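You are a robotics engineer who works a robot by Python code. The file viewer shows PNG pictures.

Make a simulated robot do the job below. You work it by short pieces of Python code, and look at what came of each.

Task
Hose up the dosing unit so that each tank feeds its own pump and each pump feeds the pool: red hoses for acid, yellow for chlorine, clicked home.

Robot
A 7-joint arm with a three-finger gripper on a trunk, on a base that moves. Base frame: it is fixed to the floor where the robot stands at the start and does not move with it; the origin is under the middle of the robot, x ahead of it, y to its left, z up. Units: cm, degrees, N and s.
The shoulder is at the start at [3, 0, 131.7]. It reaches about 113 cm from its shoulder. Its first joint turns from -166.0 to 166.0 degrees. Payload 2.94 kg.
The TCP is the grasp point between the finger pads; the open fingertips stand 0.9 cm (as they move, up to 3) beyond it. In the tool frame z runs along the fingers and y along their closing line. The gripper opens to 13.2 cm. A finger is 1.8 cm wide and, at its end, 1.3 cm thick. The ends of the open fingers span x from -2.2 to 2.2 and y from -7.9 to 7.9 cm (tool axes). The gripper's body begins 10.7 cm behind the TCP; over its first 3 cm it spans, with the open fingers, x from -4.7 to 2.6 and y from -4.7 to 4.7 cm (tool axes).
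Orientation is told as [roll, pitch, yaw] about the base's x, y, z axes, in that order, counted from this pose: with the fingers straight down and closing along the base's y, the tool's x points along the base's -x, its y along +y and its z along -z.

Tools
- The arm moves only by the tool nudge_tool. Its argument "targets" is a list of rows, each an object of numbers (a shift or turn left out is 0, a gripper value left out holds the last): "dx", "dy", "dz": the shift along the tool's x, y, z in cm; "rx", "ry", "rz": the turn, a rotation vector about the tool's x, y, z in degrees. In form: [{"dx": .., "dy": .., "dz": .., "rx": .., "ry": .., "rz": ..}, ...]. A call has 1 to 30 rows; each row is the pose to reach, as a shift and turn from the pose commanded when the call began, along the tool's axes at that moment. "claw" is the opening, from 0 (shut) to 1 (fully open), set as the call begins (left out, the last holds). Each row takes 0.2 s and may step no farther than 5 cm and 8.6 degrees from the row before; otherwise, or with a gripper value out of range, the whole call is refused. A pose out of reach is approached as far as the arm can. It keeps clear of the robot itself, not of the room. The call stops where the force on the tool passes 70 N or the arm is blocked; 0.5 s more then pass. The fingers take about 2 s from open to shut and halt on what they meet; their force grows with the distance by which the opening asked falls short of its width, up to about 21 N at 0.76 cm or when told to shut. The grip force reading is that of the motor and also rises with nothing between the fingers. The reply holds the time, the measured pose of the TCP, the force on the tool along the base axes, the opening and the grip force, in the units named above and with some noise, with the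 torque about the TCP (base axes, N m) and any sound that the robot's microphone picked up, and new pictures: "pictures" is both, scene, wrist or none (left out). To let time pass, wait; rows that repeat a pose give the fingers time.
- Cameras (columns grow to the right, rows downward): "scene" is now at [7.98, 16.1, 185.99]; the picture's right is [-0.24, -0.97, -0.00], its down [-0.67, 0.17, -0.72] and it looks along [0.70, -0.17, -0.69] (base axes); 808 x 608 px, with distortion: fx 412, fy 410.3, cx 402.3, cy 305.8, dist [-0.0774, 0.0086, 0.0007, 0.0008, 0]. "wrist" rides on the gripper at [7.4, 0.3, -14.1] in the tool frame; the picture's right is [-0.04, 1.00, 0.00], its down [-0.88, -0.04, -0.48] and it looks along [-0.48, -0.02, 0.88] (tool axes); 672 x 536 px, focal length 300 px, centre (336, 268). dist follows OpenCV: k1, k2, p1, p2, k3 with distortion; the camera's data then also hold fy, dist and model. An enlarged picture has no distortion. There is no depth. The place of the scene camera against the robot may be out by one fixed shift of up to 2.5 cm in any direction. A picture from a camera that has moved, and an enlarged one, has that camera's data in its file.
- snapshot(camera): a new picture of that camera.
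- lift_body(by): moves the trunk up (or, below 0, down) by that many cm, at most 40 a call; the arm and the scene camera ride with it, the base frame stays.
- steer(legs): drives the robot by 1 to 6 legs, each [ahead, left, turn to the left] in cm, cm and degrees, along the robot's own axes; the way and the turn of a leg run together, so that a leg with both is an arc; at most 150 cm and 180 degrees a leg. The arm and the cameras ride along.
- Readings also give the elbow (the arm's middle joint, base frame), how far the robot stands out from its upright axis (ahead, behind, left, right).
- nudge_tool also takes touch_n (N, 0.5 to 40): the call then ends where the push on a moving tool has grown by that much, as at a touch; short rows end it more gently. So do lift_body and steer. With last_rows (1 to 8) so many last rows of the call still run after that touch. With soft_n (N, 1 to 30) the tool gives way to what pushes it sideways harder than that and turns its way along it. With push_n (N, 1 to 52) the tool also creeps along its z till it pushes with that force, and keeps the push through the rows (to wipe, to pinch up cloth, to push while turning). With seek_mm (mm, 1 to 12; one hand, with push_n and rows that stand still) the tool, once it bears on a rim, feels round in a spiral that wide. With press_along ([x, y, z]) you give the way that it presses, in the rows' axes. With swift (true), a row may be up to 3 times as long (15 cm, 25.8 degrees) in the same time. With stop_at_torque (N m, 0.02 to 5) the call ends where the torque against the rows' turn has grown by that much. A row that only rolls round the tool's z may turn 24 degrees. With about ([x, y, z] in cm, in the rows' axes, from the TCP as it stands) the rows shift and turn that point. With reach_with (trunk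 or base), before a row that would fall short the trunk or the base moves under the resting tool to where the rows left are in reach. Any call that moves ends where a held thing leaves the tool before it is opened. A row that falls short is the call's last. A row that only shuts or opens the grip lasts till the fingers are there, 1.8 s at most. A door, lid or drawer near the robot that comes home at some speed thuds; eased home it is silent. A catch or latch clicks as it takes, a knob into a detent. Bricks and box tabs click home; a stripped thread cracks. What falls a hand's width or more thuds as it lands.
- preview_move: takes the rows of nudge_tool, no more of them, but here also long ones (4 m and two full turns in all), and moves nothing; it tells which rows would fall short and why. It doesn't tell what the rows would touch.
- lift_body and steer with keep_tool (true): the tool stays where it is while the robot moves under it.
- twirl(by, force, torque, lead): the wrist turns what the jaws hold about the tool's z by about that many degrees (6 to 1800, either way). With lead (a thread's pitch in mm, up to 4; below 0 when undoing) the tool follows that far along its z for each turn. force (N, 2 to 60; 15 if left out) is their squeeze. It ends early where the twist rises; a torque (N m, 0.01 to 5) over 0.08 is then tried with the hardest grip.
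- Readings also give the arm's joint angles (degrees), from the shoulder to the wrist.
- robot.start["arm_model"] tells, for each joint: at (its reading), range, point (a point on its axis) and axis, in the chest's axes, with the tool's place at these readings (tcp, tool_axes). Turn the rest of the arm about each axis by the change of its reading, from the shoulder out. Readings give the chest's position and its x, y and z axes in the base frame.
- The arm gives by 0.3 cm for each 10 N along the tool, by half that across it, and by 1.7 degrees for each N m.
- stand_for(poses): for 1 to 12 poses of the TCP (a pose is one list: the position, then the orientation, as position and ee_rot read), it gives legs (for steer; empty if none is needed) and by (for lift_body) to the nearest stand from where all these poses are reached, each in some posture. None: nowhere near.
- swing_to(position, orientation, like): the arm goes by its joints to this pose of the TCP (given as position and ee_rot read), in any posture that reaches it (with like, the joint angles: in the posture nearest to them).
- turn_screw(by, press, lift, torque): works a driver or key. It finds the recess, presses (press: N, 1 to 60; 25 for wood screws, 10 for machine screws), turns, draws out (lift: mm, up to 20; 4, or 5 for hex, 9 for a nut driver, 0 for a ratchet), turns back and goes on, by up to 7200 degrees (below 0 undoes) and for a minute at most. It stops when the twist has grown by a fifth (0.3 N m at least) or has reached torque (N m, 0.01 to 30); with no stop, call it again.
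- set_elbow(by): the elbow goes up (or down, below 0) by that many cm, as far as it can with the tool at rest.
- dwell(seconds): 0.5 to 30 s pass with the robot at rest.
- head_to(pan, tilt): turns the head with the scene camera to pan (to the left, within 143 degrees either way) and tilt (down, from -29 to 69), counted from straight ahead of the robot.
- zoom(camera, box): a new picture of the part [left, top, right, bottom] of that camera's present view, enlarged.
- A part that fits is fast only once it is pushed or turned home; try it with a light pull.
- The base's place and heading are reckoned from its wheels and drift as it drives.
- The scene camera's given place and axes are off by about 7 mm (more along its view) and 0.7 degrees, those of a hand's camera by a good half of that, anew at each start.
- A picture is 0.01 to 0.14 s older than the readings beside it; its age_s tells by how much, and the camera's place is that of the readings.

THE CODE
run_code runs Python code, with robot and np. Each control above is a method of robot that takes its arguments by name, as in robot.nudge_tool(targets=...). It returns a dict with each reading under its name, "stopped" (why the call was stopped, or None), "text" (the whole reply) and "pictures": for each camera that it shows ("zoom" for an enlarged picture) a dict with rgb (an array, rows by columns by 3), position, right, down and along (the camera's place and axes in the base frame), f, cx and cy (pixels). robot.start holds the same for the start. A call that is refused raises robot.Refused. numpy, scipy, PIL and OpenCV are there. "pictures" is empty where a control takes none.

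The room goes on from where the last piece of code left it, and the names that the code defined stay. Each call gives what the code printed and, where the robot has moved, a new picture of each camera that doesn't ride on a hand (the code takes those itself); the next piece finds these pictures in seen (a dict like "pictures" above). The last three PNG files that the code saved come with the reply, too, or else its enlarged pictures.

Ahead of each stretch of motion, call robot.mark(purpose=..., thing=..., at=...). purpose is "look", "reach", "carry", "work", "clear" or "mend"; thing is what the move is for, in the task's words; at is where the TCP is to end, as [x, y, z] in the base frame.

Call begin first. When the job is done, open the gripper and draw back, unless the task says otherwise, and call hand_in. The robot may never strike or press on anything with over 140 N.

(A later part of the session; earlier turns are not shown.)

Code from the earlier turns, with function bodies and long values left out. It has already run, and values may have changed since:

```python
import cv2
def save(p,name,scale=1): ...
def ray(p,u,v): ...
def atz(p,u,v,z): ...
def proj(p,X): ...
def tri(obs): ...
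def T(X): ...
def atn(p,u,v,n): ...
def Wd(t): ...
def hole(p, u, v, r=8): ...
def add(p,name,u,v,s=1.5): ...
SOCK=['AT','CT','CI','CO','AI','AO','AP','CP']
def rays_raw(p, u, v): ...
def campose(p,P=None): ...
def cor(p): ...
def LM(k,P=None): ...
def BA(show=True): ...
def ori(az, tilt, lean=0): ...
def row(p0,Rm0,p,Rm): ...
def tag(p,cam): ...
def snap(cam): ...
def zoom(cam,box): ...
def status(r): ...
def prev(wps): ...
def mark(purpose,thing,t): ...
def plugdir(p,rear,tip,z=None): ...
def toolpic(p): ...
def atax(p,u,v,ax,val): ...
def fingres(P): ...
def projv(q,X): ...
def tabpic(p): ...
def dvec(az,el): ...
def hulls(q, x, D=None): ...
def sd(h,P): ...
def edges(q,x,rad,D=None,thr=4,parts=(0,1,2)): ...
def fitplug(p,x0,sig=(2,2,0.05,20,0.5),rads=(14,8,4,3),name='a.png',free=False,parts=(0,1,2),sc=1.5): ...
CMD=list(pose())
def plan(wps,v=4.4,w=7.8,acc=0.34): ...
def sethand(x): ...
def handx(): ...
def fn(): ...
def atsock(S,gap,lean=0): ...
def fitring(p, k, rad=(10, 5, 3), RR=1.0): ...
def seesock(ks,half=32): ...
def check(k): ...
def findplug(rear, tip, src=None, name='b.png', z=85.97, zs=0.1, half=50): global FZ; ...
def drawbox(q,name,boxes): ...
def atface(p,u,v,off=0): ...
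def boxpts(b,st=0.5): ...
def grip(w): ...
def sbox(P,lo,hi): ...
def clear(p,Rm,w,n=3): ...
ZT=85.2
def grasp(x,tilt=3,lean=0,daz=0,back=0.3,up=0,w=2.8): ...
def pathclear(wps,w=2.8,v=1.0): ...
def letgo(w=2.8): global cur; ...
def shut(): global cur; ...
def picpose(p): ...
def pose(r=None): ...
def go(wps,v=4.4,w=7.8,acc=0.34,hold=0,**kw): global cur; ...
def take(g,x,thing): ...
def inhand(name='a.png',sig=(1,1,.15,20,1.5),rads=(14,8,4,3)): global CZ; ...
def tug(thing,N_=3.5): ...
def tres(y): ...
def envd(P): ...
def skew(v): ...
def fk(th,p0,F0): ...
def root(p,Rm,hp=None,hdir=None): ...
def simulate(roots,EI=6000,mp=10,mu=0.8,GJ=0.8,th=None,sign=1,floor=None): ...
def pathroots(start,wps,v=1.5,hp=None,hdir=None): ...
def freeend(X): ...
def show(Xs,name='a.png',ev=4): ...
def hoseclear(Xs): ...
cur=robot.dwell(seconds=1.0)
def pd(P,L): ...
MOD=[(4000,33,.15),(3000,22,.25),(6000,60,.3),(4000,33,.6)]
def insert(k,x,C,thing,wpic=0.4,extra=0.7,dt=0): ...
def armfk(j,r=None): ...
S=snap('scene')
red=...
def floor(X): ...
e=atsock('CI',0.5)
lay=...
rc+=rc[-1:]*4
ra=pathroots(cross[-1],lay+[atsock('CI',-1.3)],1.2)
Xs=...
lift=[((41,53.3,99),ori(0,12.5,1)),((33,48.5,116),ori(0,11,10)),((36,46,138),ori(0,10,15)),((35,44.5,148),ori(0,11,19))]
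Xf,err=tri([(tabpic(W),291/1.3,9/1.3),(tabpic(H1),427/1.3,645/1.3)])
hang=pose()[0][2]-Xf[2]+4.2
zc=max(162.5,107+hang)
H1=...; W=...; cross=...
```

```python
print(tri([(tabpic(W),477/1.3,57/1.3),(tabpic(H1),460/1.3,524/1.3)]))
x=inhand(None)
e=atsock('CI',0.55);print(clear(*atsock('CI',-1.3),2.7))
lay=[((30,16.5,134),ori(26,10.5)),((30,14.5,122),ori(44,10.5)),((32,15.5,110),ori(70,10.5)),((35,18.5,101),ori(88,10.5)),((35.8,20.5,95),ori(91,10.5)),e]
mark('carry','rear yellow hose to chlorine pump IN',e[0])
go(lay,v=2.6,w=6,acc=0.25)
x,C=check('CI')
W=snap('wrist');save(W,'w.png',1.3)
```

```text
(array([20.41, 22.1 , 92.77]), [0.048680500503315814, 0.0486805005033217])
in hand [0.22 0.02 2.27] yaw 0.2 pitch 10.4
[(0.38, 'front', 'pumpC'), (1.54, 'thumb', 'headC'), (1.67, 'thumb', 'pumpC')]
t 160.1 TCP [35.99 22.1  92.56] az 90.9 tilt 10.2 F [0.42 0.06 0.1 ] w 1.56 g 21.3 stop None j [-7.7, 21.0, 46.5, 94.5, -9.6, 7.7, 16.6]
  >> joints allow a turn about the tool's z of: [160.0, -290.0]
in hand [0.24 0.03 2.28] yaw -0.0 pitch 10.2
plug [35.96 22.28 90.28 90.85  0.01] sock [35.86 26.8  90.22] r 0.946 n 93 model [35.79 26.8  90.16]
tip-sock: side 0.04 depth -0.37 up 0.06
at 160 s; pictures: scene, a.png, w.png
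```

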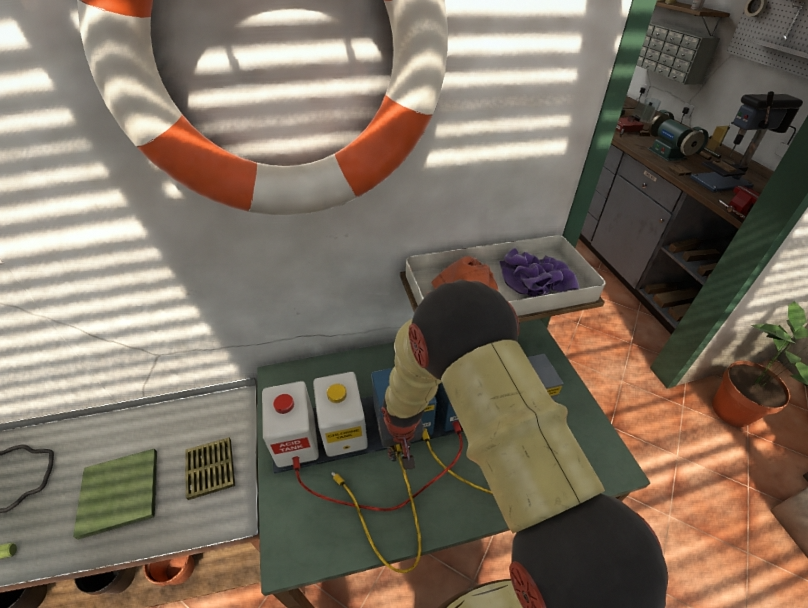

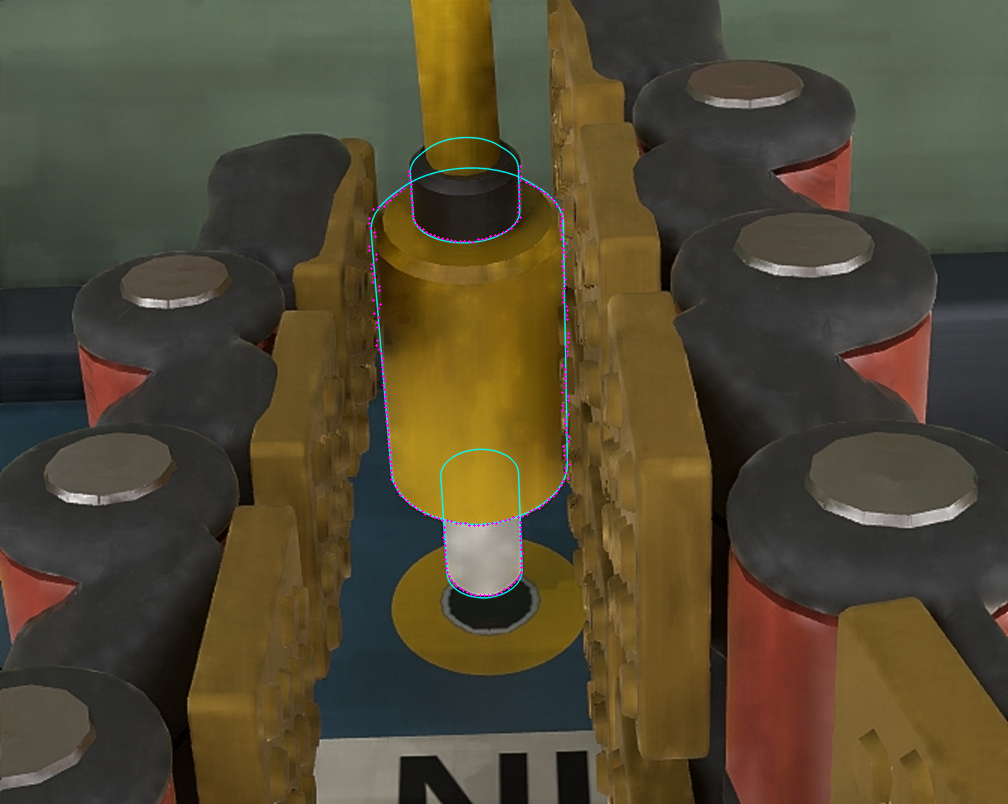

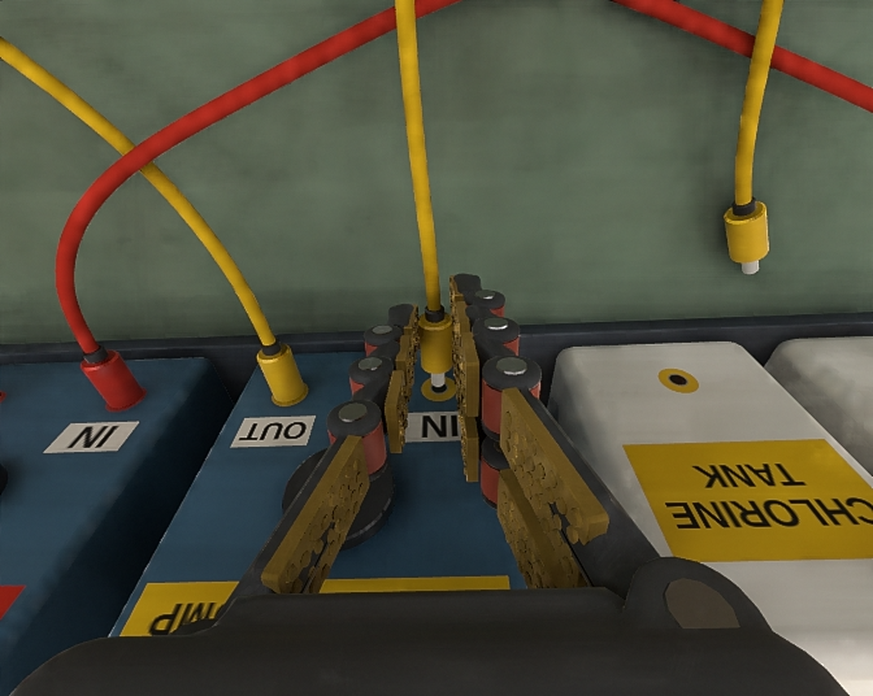

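```python
xf=findplug((745/1.3,215/1.3),(751/1.3,269/1.3),W,name=None,zs=.4)
if insert('CI',x,C,'rear yellow hose into chlorine pump IN'): tug('light pull on the yellow plug in chlorine pump IN',2.5)
xf=findplug(xf[:3],xf[:3]+4*dvec(xf[3],0),name='c.png',zs=.4)
```

```text
plug [ 20.81  19.39  86.26 119.95  -1.03]
gap 0.4468773926561649 corr [-0.04 -0.   -0.13] zpic 90.13509861221695
t 162.4 TCP [36.01 23.82 92.52] az 91.2 tilt 9.6 F [ -3.03 -14.81   2.6 ] w 1.56 g 20.5 stop None j [-7.3, 24.1, 44.1, 91.9, -5.8, 10.3, 12.2]
  >> joints allow a turn about the tool's z of: [160.0, -200.0]
  >> heard: snap
t 164.2 TCP [36.01 23.96 92.32] az 91.3 tilt 10.6 F [-2.31  6.45 -3.4 ] w 1.56 g 21.5 stop None j [-7.4, 22.9, 45.1, 93.0, -7.4, 8.2, 13.7]
  >> joints allow a turn about the tool's z of: [160.0, -220.0]
moved 0.1368413128884306
plug [ 21.03  19.28  86.26 123.54  -4.59]
at 164 s; pictures: scene, a.png, b.png, c.png
```

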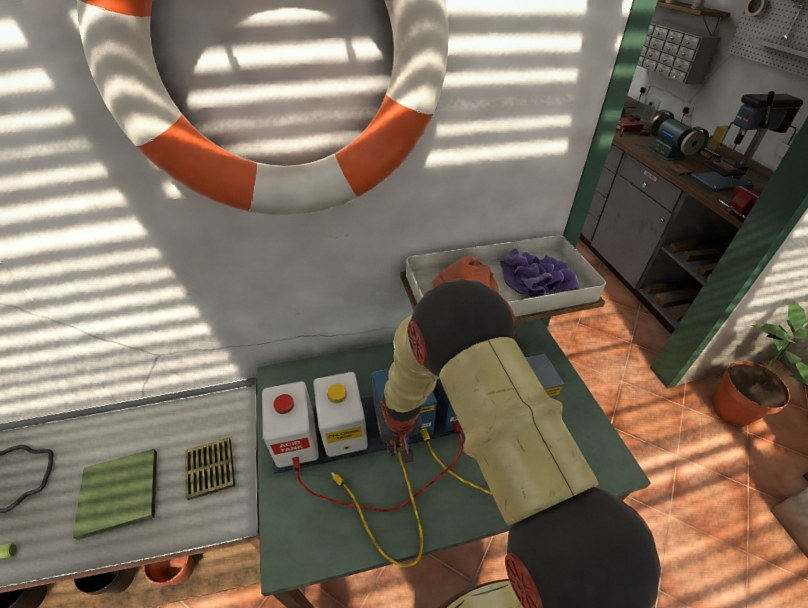

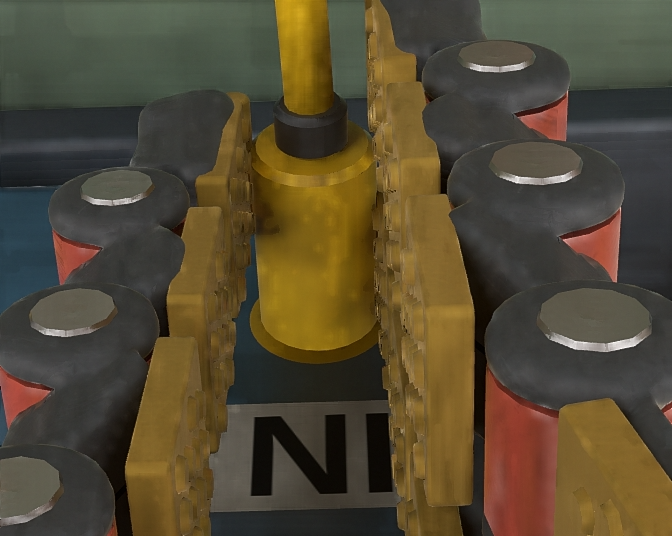

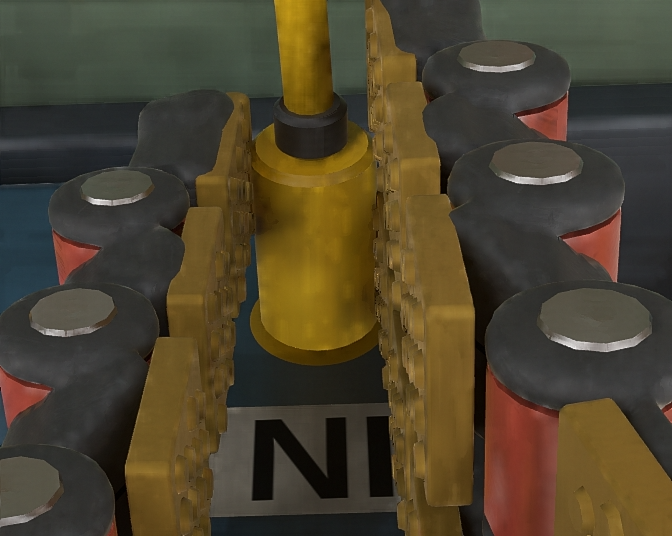

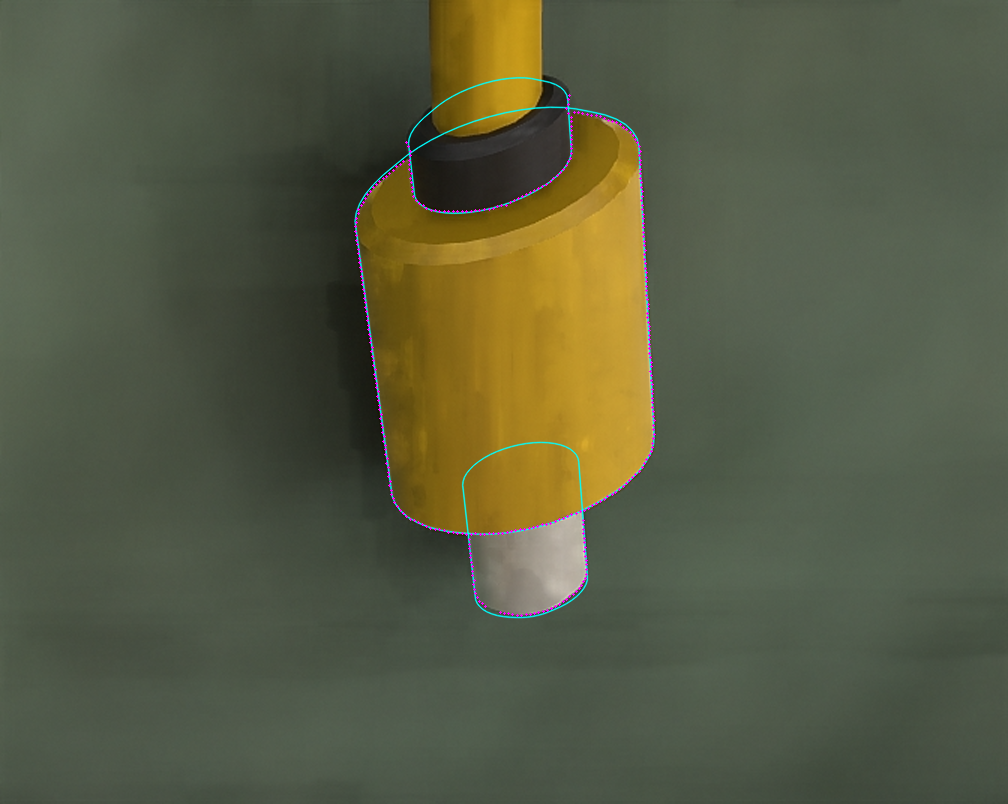

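```python
g=grasp(xf,1,0,0,0.1,up=0.08);pre=(g[0]+[0.05,-0.1,2.2],g[1]);print(clear(*g,2.8))
p,Rm=pose();up=(p+[0,-2,3],Rm)
wps=[up,((24.5,19.5,94),ori(118,2)),pre];pathclear(wps)
mark('clear','yellow plug in chlorine pump IN',up[0]);letgo(2.8)
mark('reach','rear yellow hose, second plug',pre[0])
go(wps,v=2.6,w=6)
xf=findplug(xf[:3],xf[:3]+4*dvec(xf[3],0),zs=.4,z=86.25,name=None)
xf=fitplug(FZ,xf,sig=(2,2,.4,20,5),name='b.png');print(xf)
```

```text
[(2.52, 'side', 'tankC'), (2.62, 'body', 'tankC'), (4.01, 'thumb', 'tankC')]
path clearance [(0.98, 'front', 'pumpC', 0), (1.4, 'front', 'pumpC', 1), (1.87, 'front', 'pumpC', 2)] of 21
t 165.8 TCP [35.86 23.8  92.24] az 91.2 tilt 10.4 F [ 0.5 -0.5 -0.2] w 2.76 g 0.1 stop None j [-7.4, 23.2, 45.1, 92.5, -7.8, 8.6, 14.1]
  >> mean force: [0.26, 0.03, 0.04]
  >> joints allow a turn about the tool's z of: [160.0, -220.0]
t 168.4 TCP [21.33 18.88 90.48] az 123.4 tilt 0.8 F [-1.34 -0.13  0.7 ] w 2.76 g 0.0 stop None j [-23.3, 29.6, 40.8, 88.6, 0.4, 19.9, -10.1]
  >> joints allow a turn about the tool's z of: [180.0, -160.0]
plug [ 20.82  19.21  86.22 123.77  -4.29]
[ 20.84  19.16  86.34 123.76  -5.4 ]
at 168 s; pictures: scene, b.png
```

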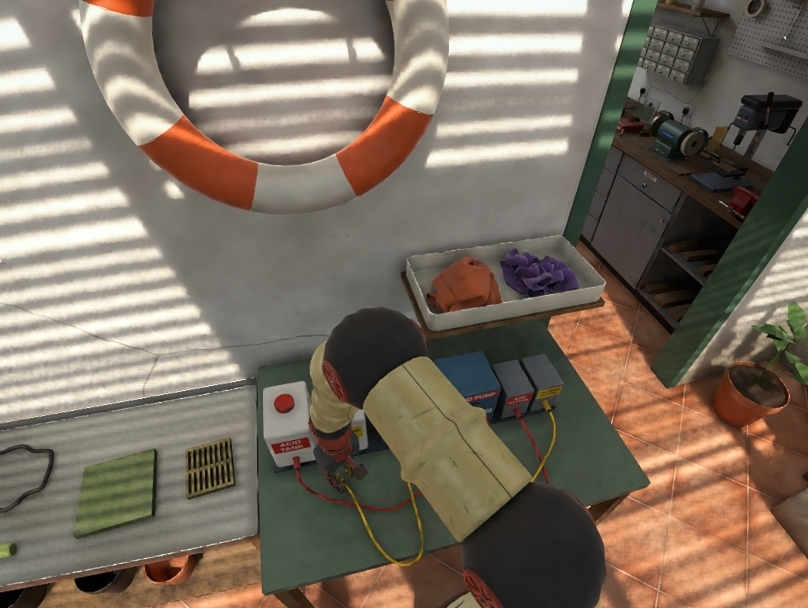

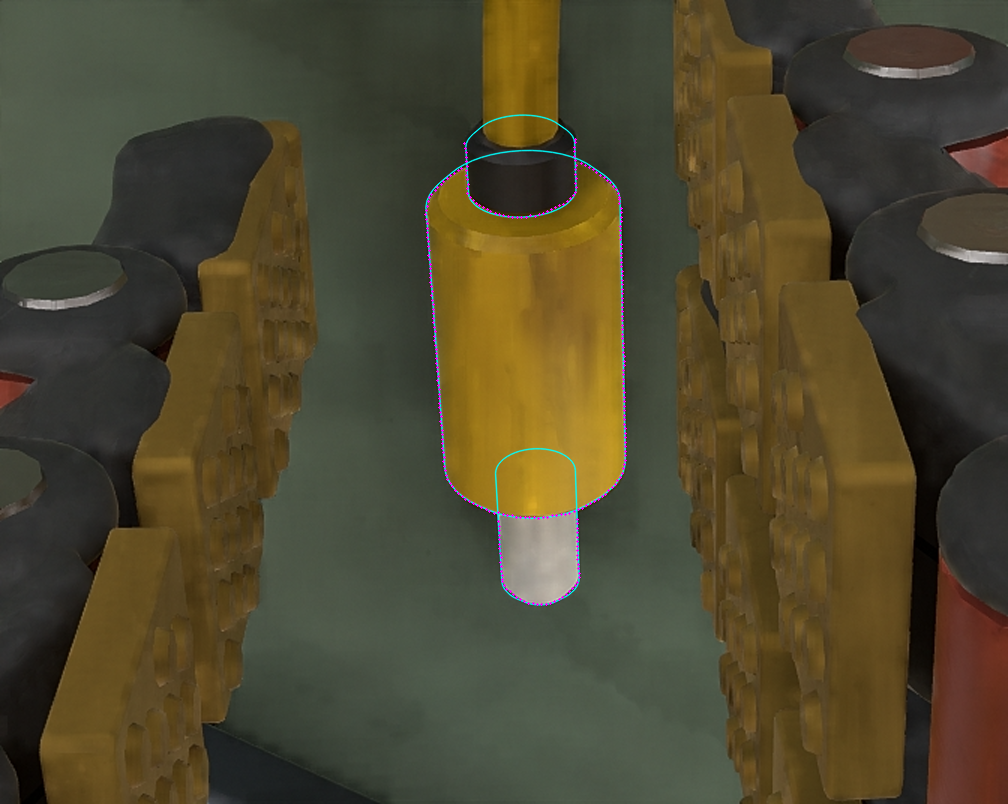

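```python
g=grasp(xf,0.5,0,0,0.05,up=0.1)
x=take(g,xf,'rear yellow hose, second plug');print(x)
if 1.5<cur['gripper_width']<1.65:
    e=atsock('CT',0.45)
    wps=[((21.5,19.6,91),ori(112,2)),((23.1,21,92.1),ori(95,5)),e];pathclear(wps,1.6);print(clear(*atsock('CT',-1.3),2.7))
    mark('carry','rear yellow hose to CHLORINE TANK',e[0])
    go(wps,v=1.8,w=6)
    x,C=check('CT')
```

```text
t 169.7 TCP [20.83 19.28 88.04] az 123.7 tilt 0.6 F [-0.58  0.56  0.4 ] w 2.76 g 0.2 stop None j [-23.7, 33.0, 41.0, 86.0, 0.3, 19.2, -10.0]
  >> joints allow a turn about the tool's z of: [180.0, -160.0]
t 170.6 TCP [20.8  19.34 88.02] az 123.6 tilt 0.4 F [-0.79 -1.4  -0.2 ] w 1.52 g 21.0 stop None j [-23.7, 33.1, 40.9, 85.9, 0.2, 19.4, -9.9]
  >> mean force: [0.04, -0.19, -0.13]
  >> joints allow a turn about the tool's z of: [180.0, -160.0]
expected [0.18 0.   1.68] 5.806817664210642
in hand [0.1  0.03 1.82] yaw -0.3 pitch 5.5
[ 20.83  19.25  86.2  123.35  -5.07]
path clearance [(2.23, 'front', 'tankC', 10), (2.43, 'side', 'tankC', 2), (2.46, 'side', 'tankC', 1)] of 11
[(0.49, 'front', 'tankC'), (1.6, 'body', 'tankC'), (1.76, 'thumb', 'tankC')]
t 172.6 TCP [23.24 22.04 91.92] az 91.3 tilt 5.5 F [0.32 0.26 1.  ] w 1.52 g 20.9 stop None j [-21.1, 27.6, 41.4, 88.5, -6.0, 17.0, 25.8]
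  >> joints allow a turn about the tool's z of: [140.0, -200.0]
in hand [0.07 0.03 1.88] yaw -0.3 pitch 5.3
plug [23.21 22.15 90.04 91.09  0.21] sock [23.31 26.56 90.2 ] r 0.944 n 106 model [23.28 26.56 90.16]
tip-sock: side -0.18 depth -0.25 up -0.15
at 173 s; pictures: scene, a.png
```

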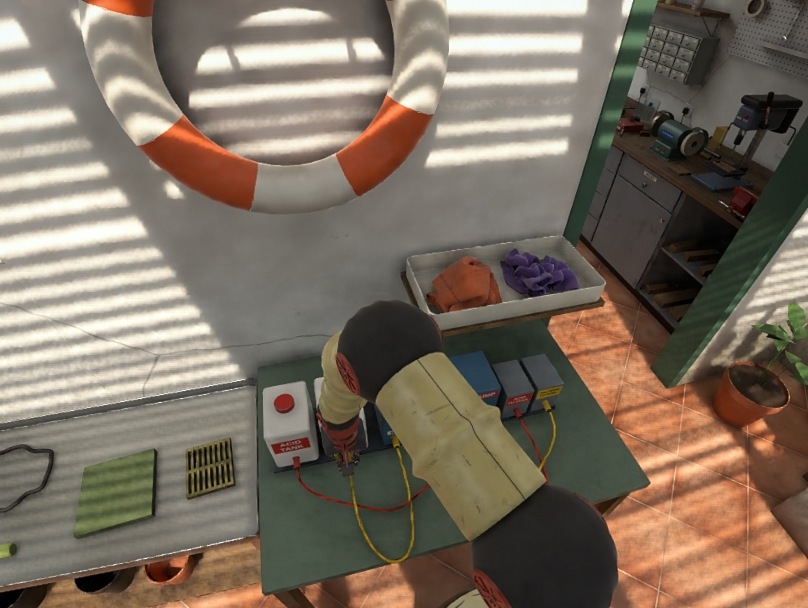

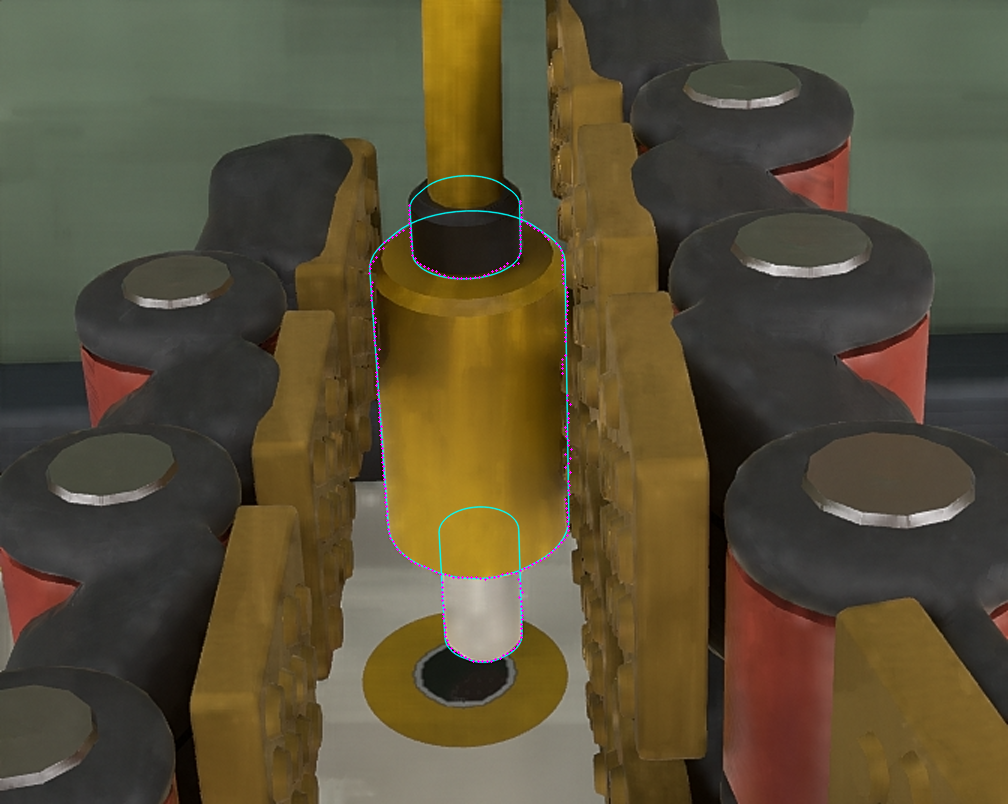

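```python
if insert('CT',x,C,'rear yellow hose into CHLORINE TANK',wpic=0.25): tug('light pull on the yellow plug in CHLORINE TANK',2.0)
```

```text
gap 0.3138711270751362 corr [0.18 0.   0.08] zpic 90.0698713658938
t 174.9 TCP [23.37 23.7  91.96] az 91.7 tilt 4.9 F [ -3.04 -13.31   5.  ] w 1.58 g 21.0 stop None j [-20.0, 29.9, 39.9, 85.9, -4.1, 19.5, 22.5]
  >> joints allow a turn about the tool's z of: [150.0, -190.0]
  >> heard: snap
t 176.2 TCP [23.21 23.73 92.04] az 91.5 tilt 5.7 F [0.11 2.66 0.7 ] w 1.58 g 20.9 stop None j [-20.4, 29.1, 40.5, 86.6, -5.5, 18.3, 24.4]
  >> joints allow a turn about the tool's z of: [140.0, -190.0]
moved 0.03319783252183532
at 176 s; pictures: scene, a.png, b.png
```

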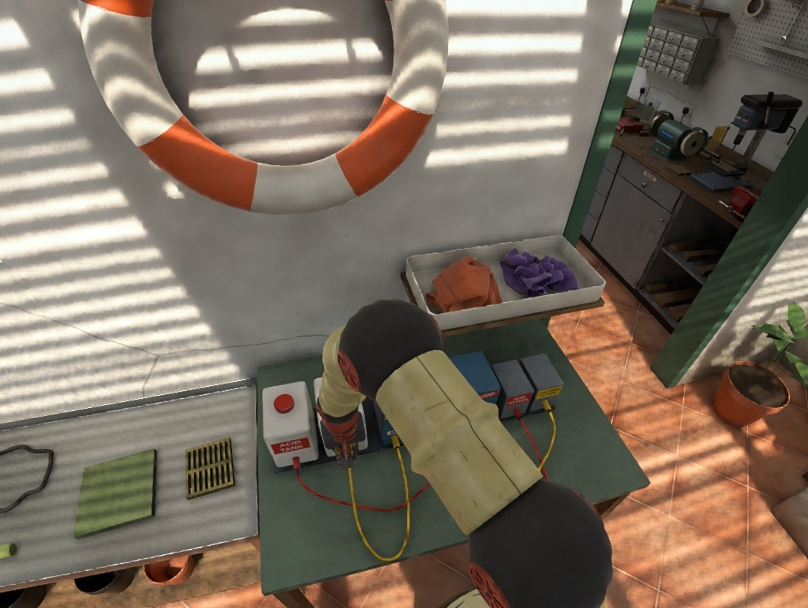

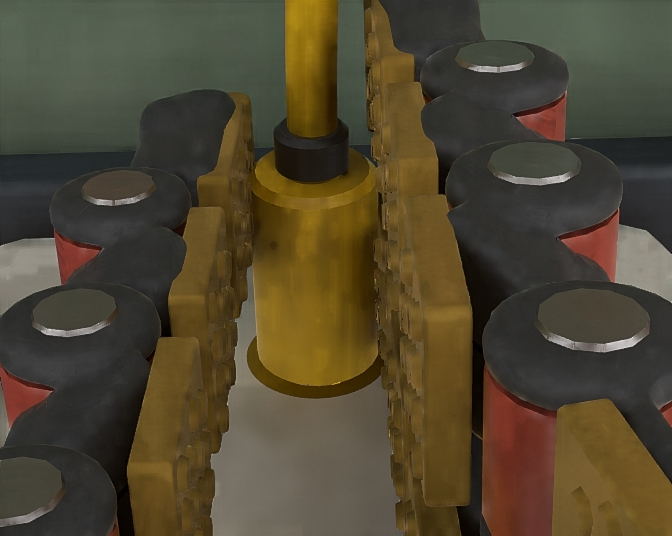

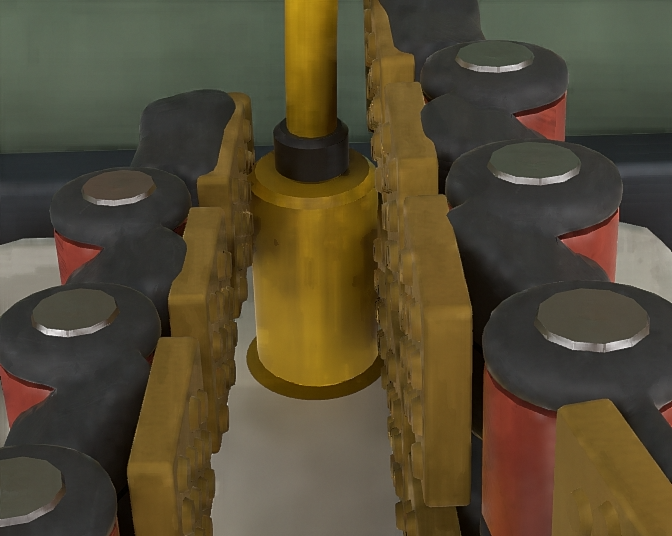

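```python
p,Rm=pose();up=(p+[0,-2.2,3.5],Rm);e=((43,7,113),ori(91,10))
mark('clear','hosed-up dosing unit',e[0]);letgo(3.0)
go([up,((26,16,103),ori(91,7)),e],v=3.5,claw=1)
W=snap('wrist');save(W,'w.png',1.5)
H1=zoom('scene',[245,335,585,590]);save(H1,'a.png',1.4)
for k in SOCK:
    a=LM(k)-fn()*2.85
    u,v=projv(tabpic(W),LM(k)-fn()*1.4);z=zoom('wrist',[u-25,v-20,u+25,v+20]);z['id']='none';q=tabpic(z);im=z['rgb'].copy()
    cv2.putText(im,k,(10,50),0,1.6,(255,255,255),3);globals()['im'+k]=cv2.resize(im,(336,268))
save(np.vstack([np.hstack([globals()['im'+k] for k in SOCK[:4]]),np.hstack([globals()['im'+k] for k in SOCK[4:]])]),'b.png')
```

```text
t 177.2 TCP [23.44 23.37 91.87] az 91.5 tilt 5.6 F [ 0.36 -0.02  0.2 ] w 2.99 g 0.1 stop None j [-20.4, 28.9, 40.7, 86.9, -5.8, 17.9, 24.7]
  >> mean force: [1.61, 0.65, 0.41]
  >> joints allow a turn about the tool's z of: [140.0, -190.0]
t 180.3 TCP [ 42.92   7.11 113.09] az 91.0 tilt 9.6 F [0. 0. 0.] w 13.13 g 0.0 stop None j [0.8, -14.6, 36.6, 125.7, 0.5, 22.4, -1.8]
  >> joints allow a turn about the tool's z of: [170.0, -170.0]
at 180 s; pictures: scene, w.png, a.png, b.png
```

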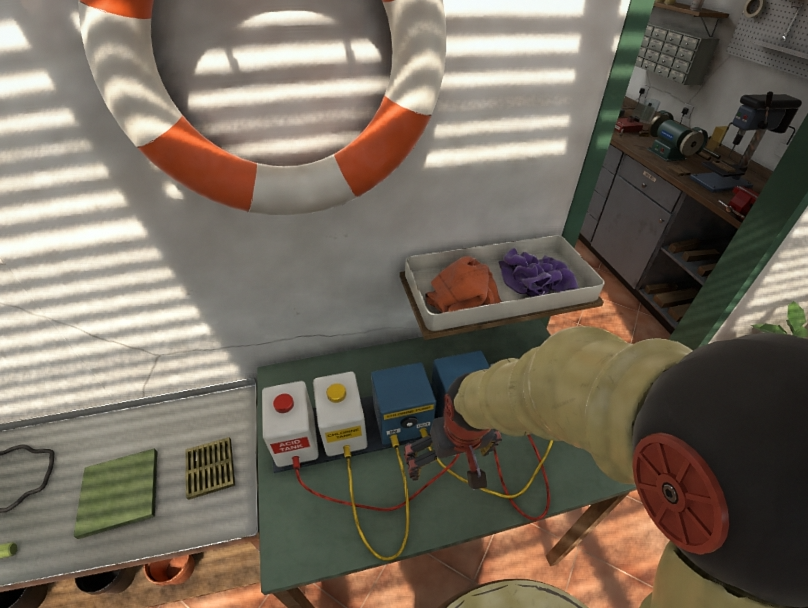

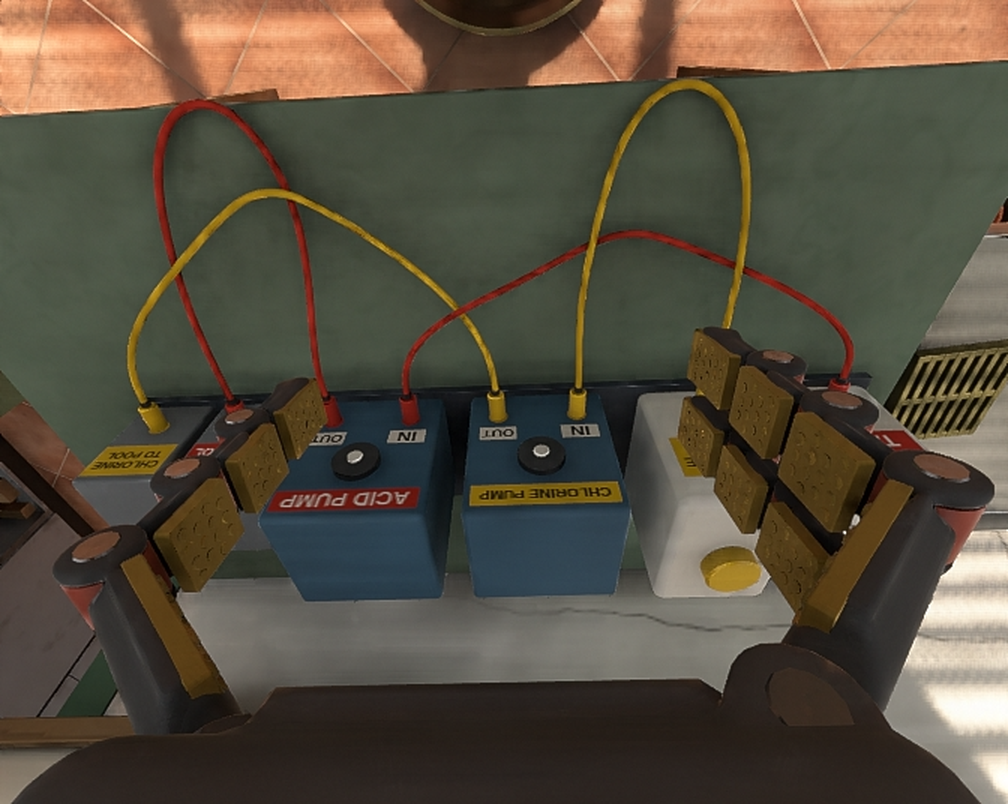

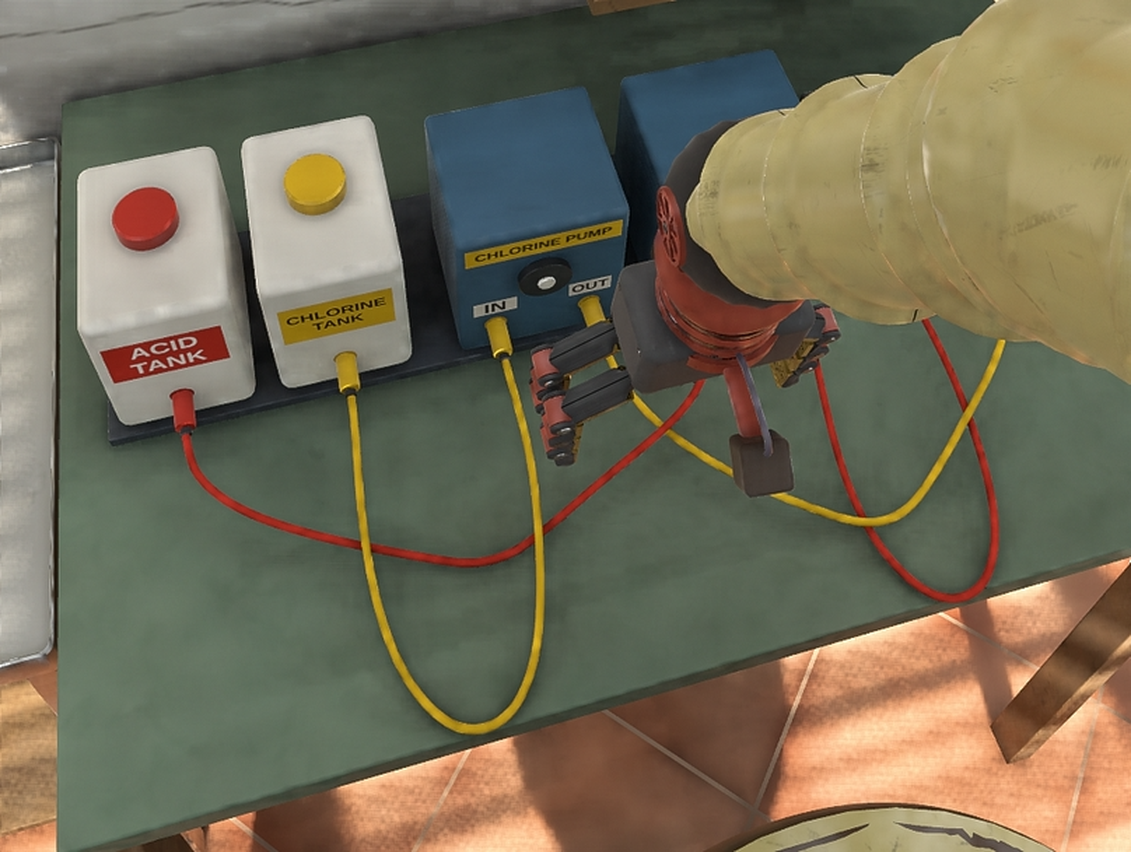

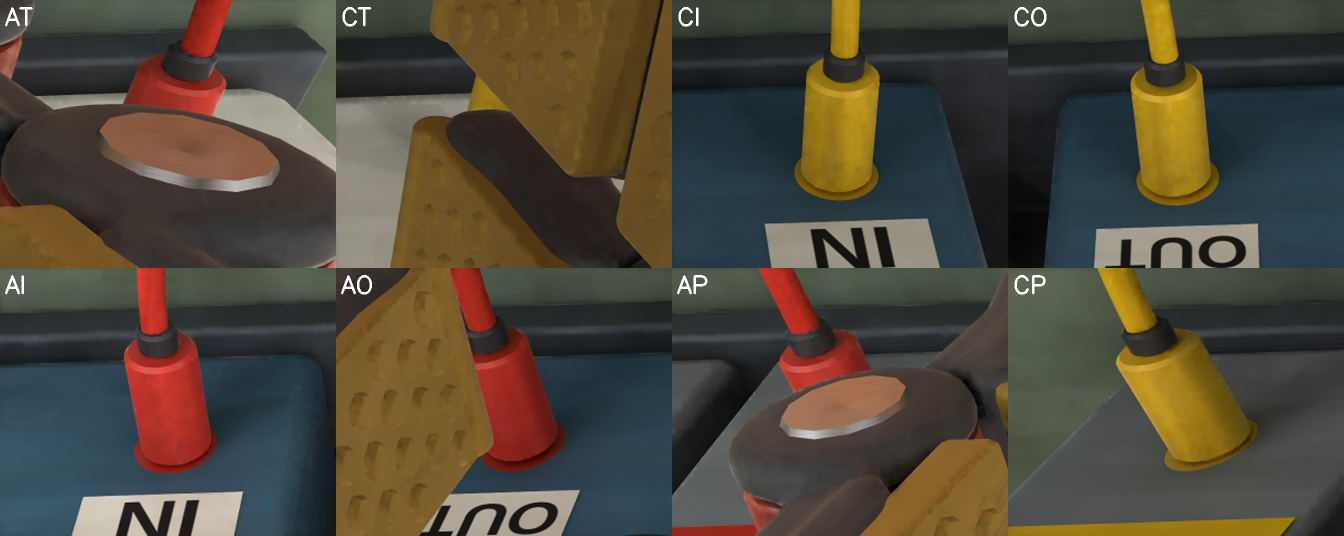

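Request:
hand_in()

```text
Handed in.
```

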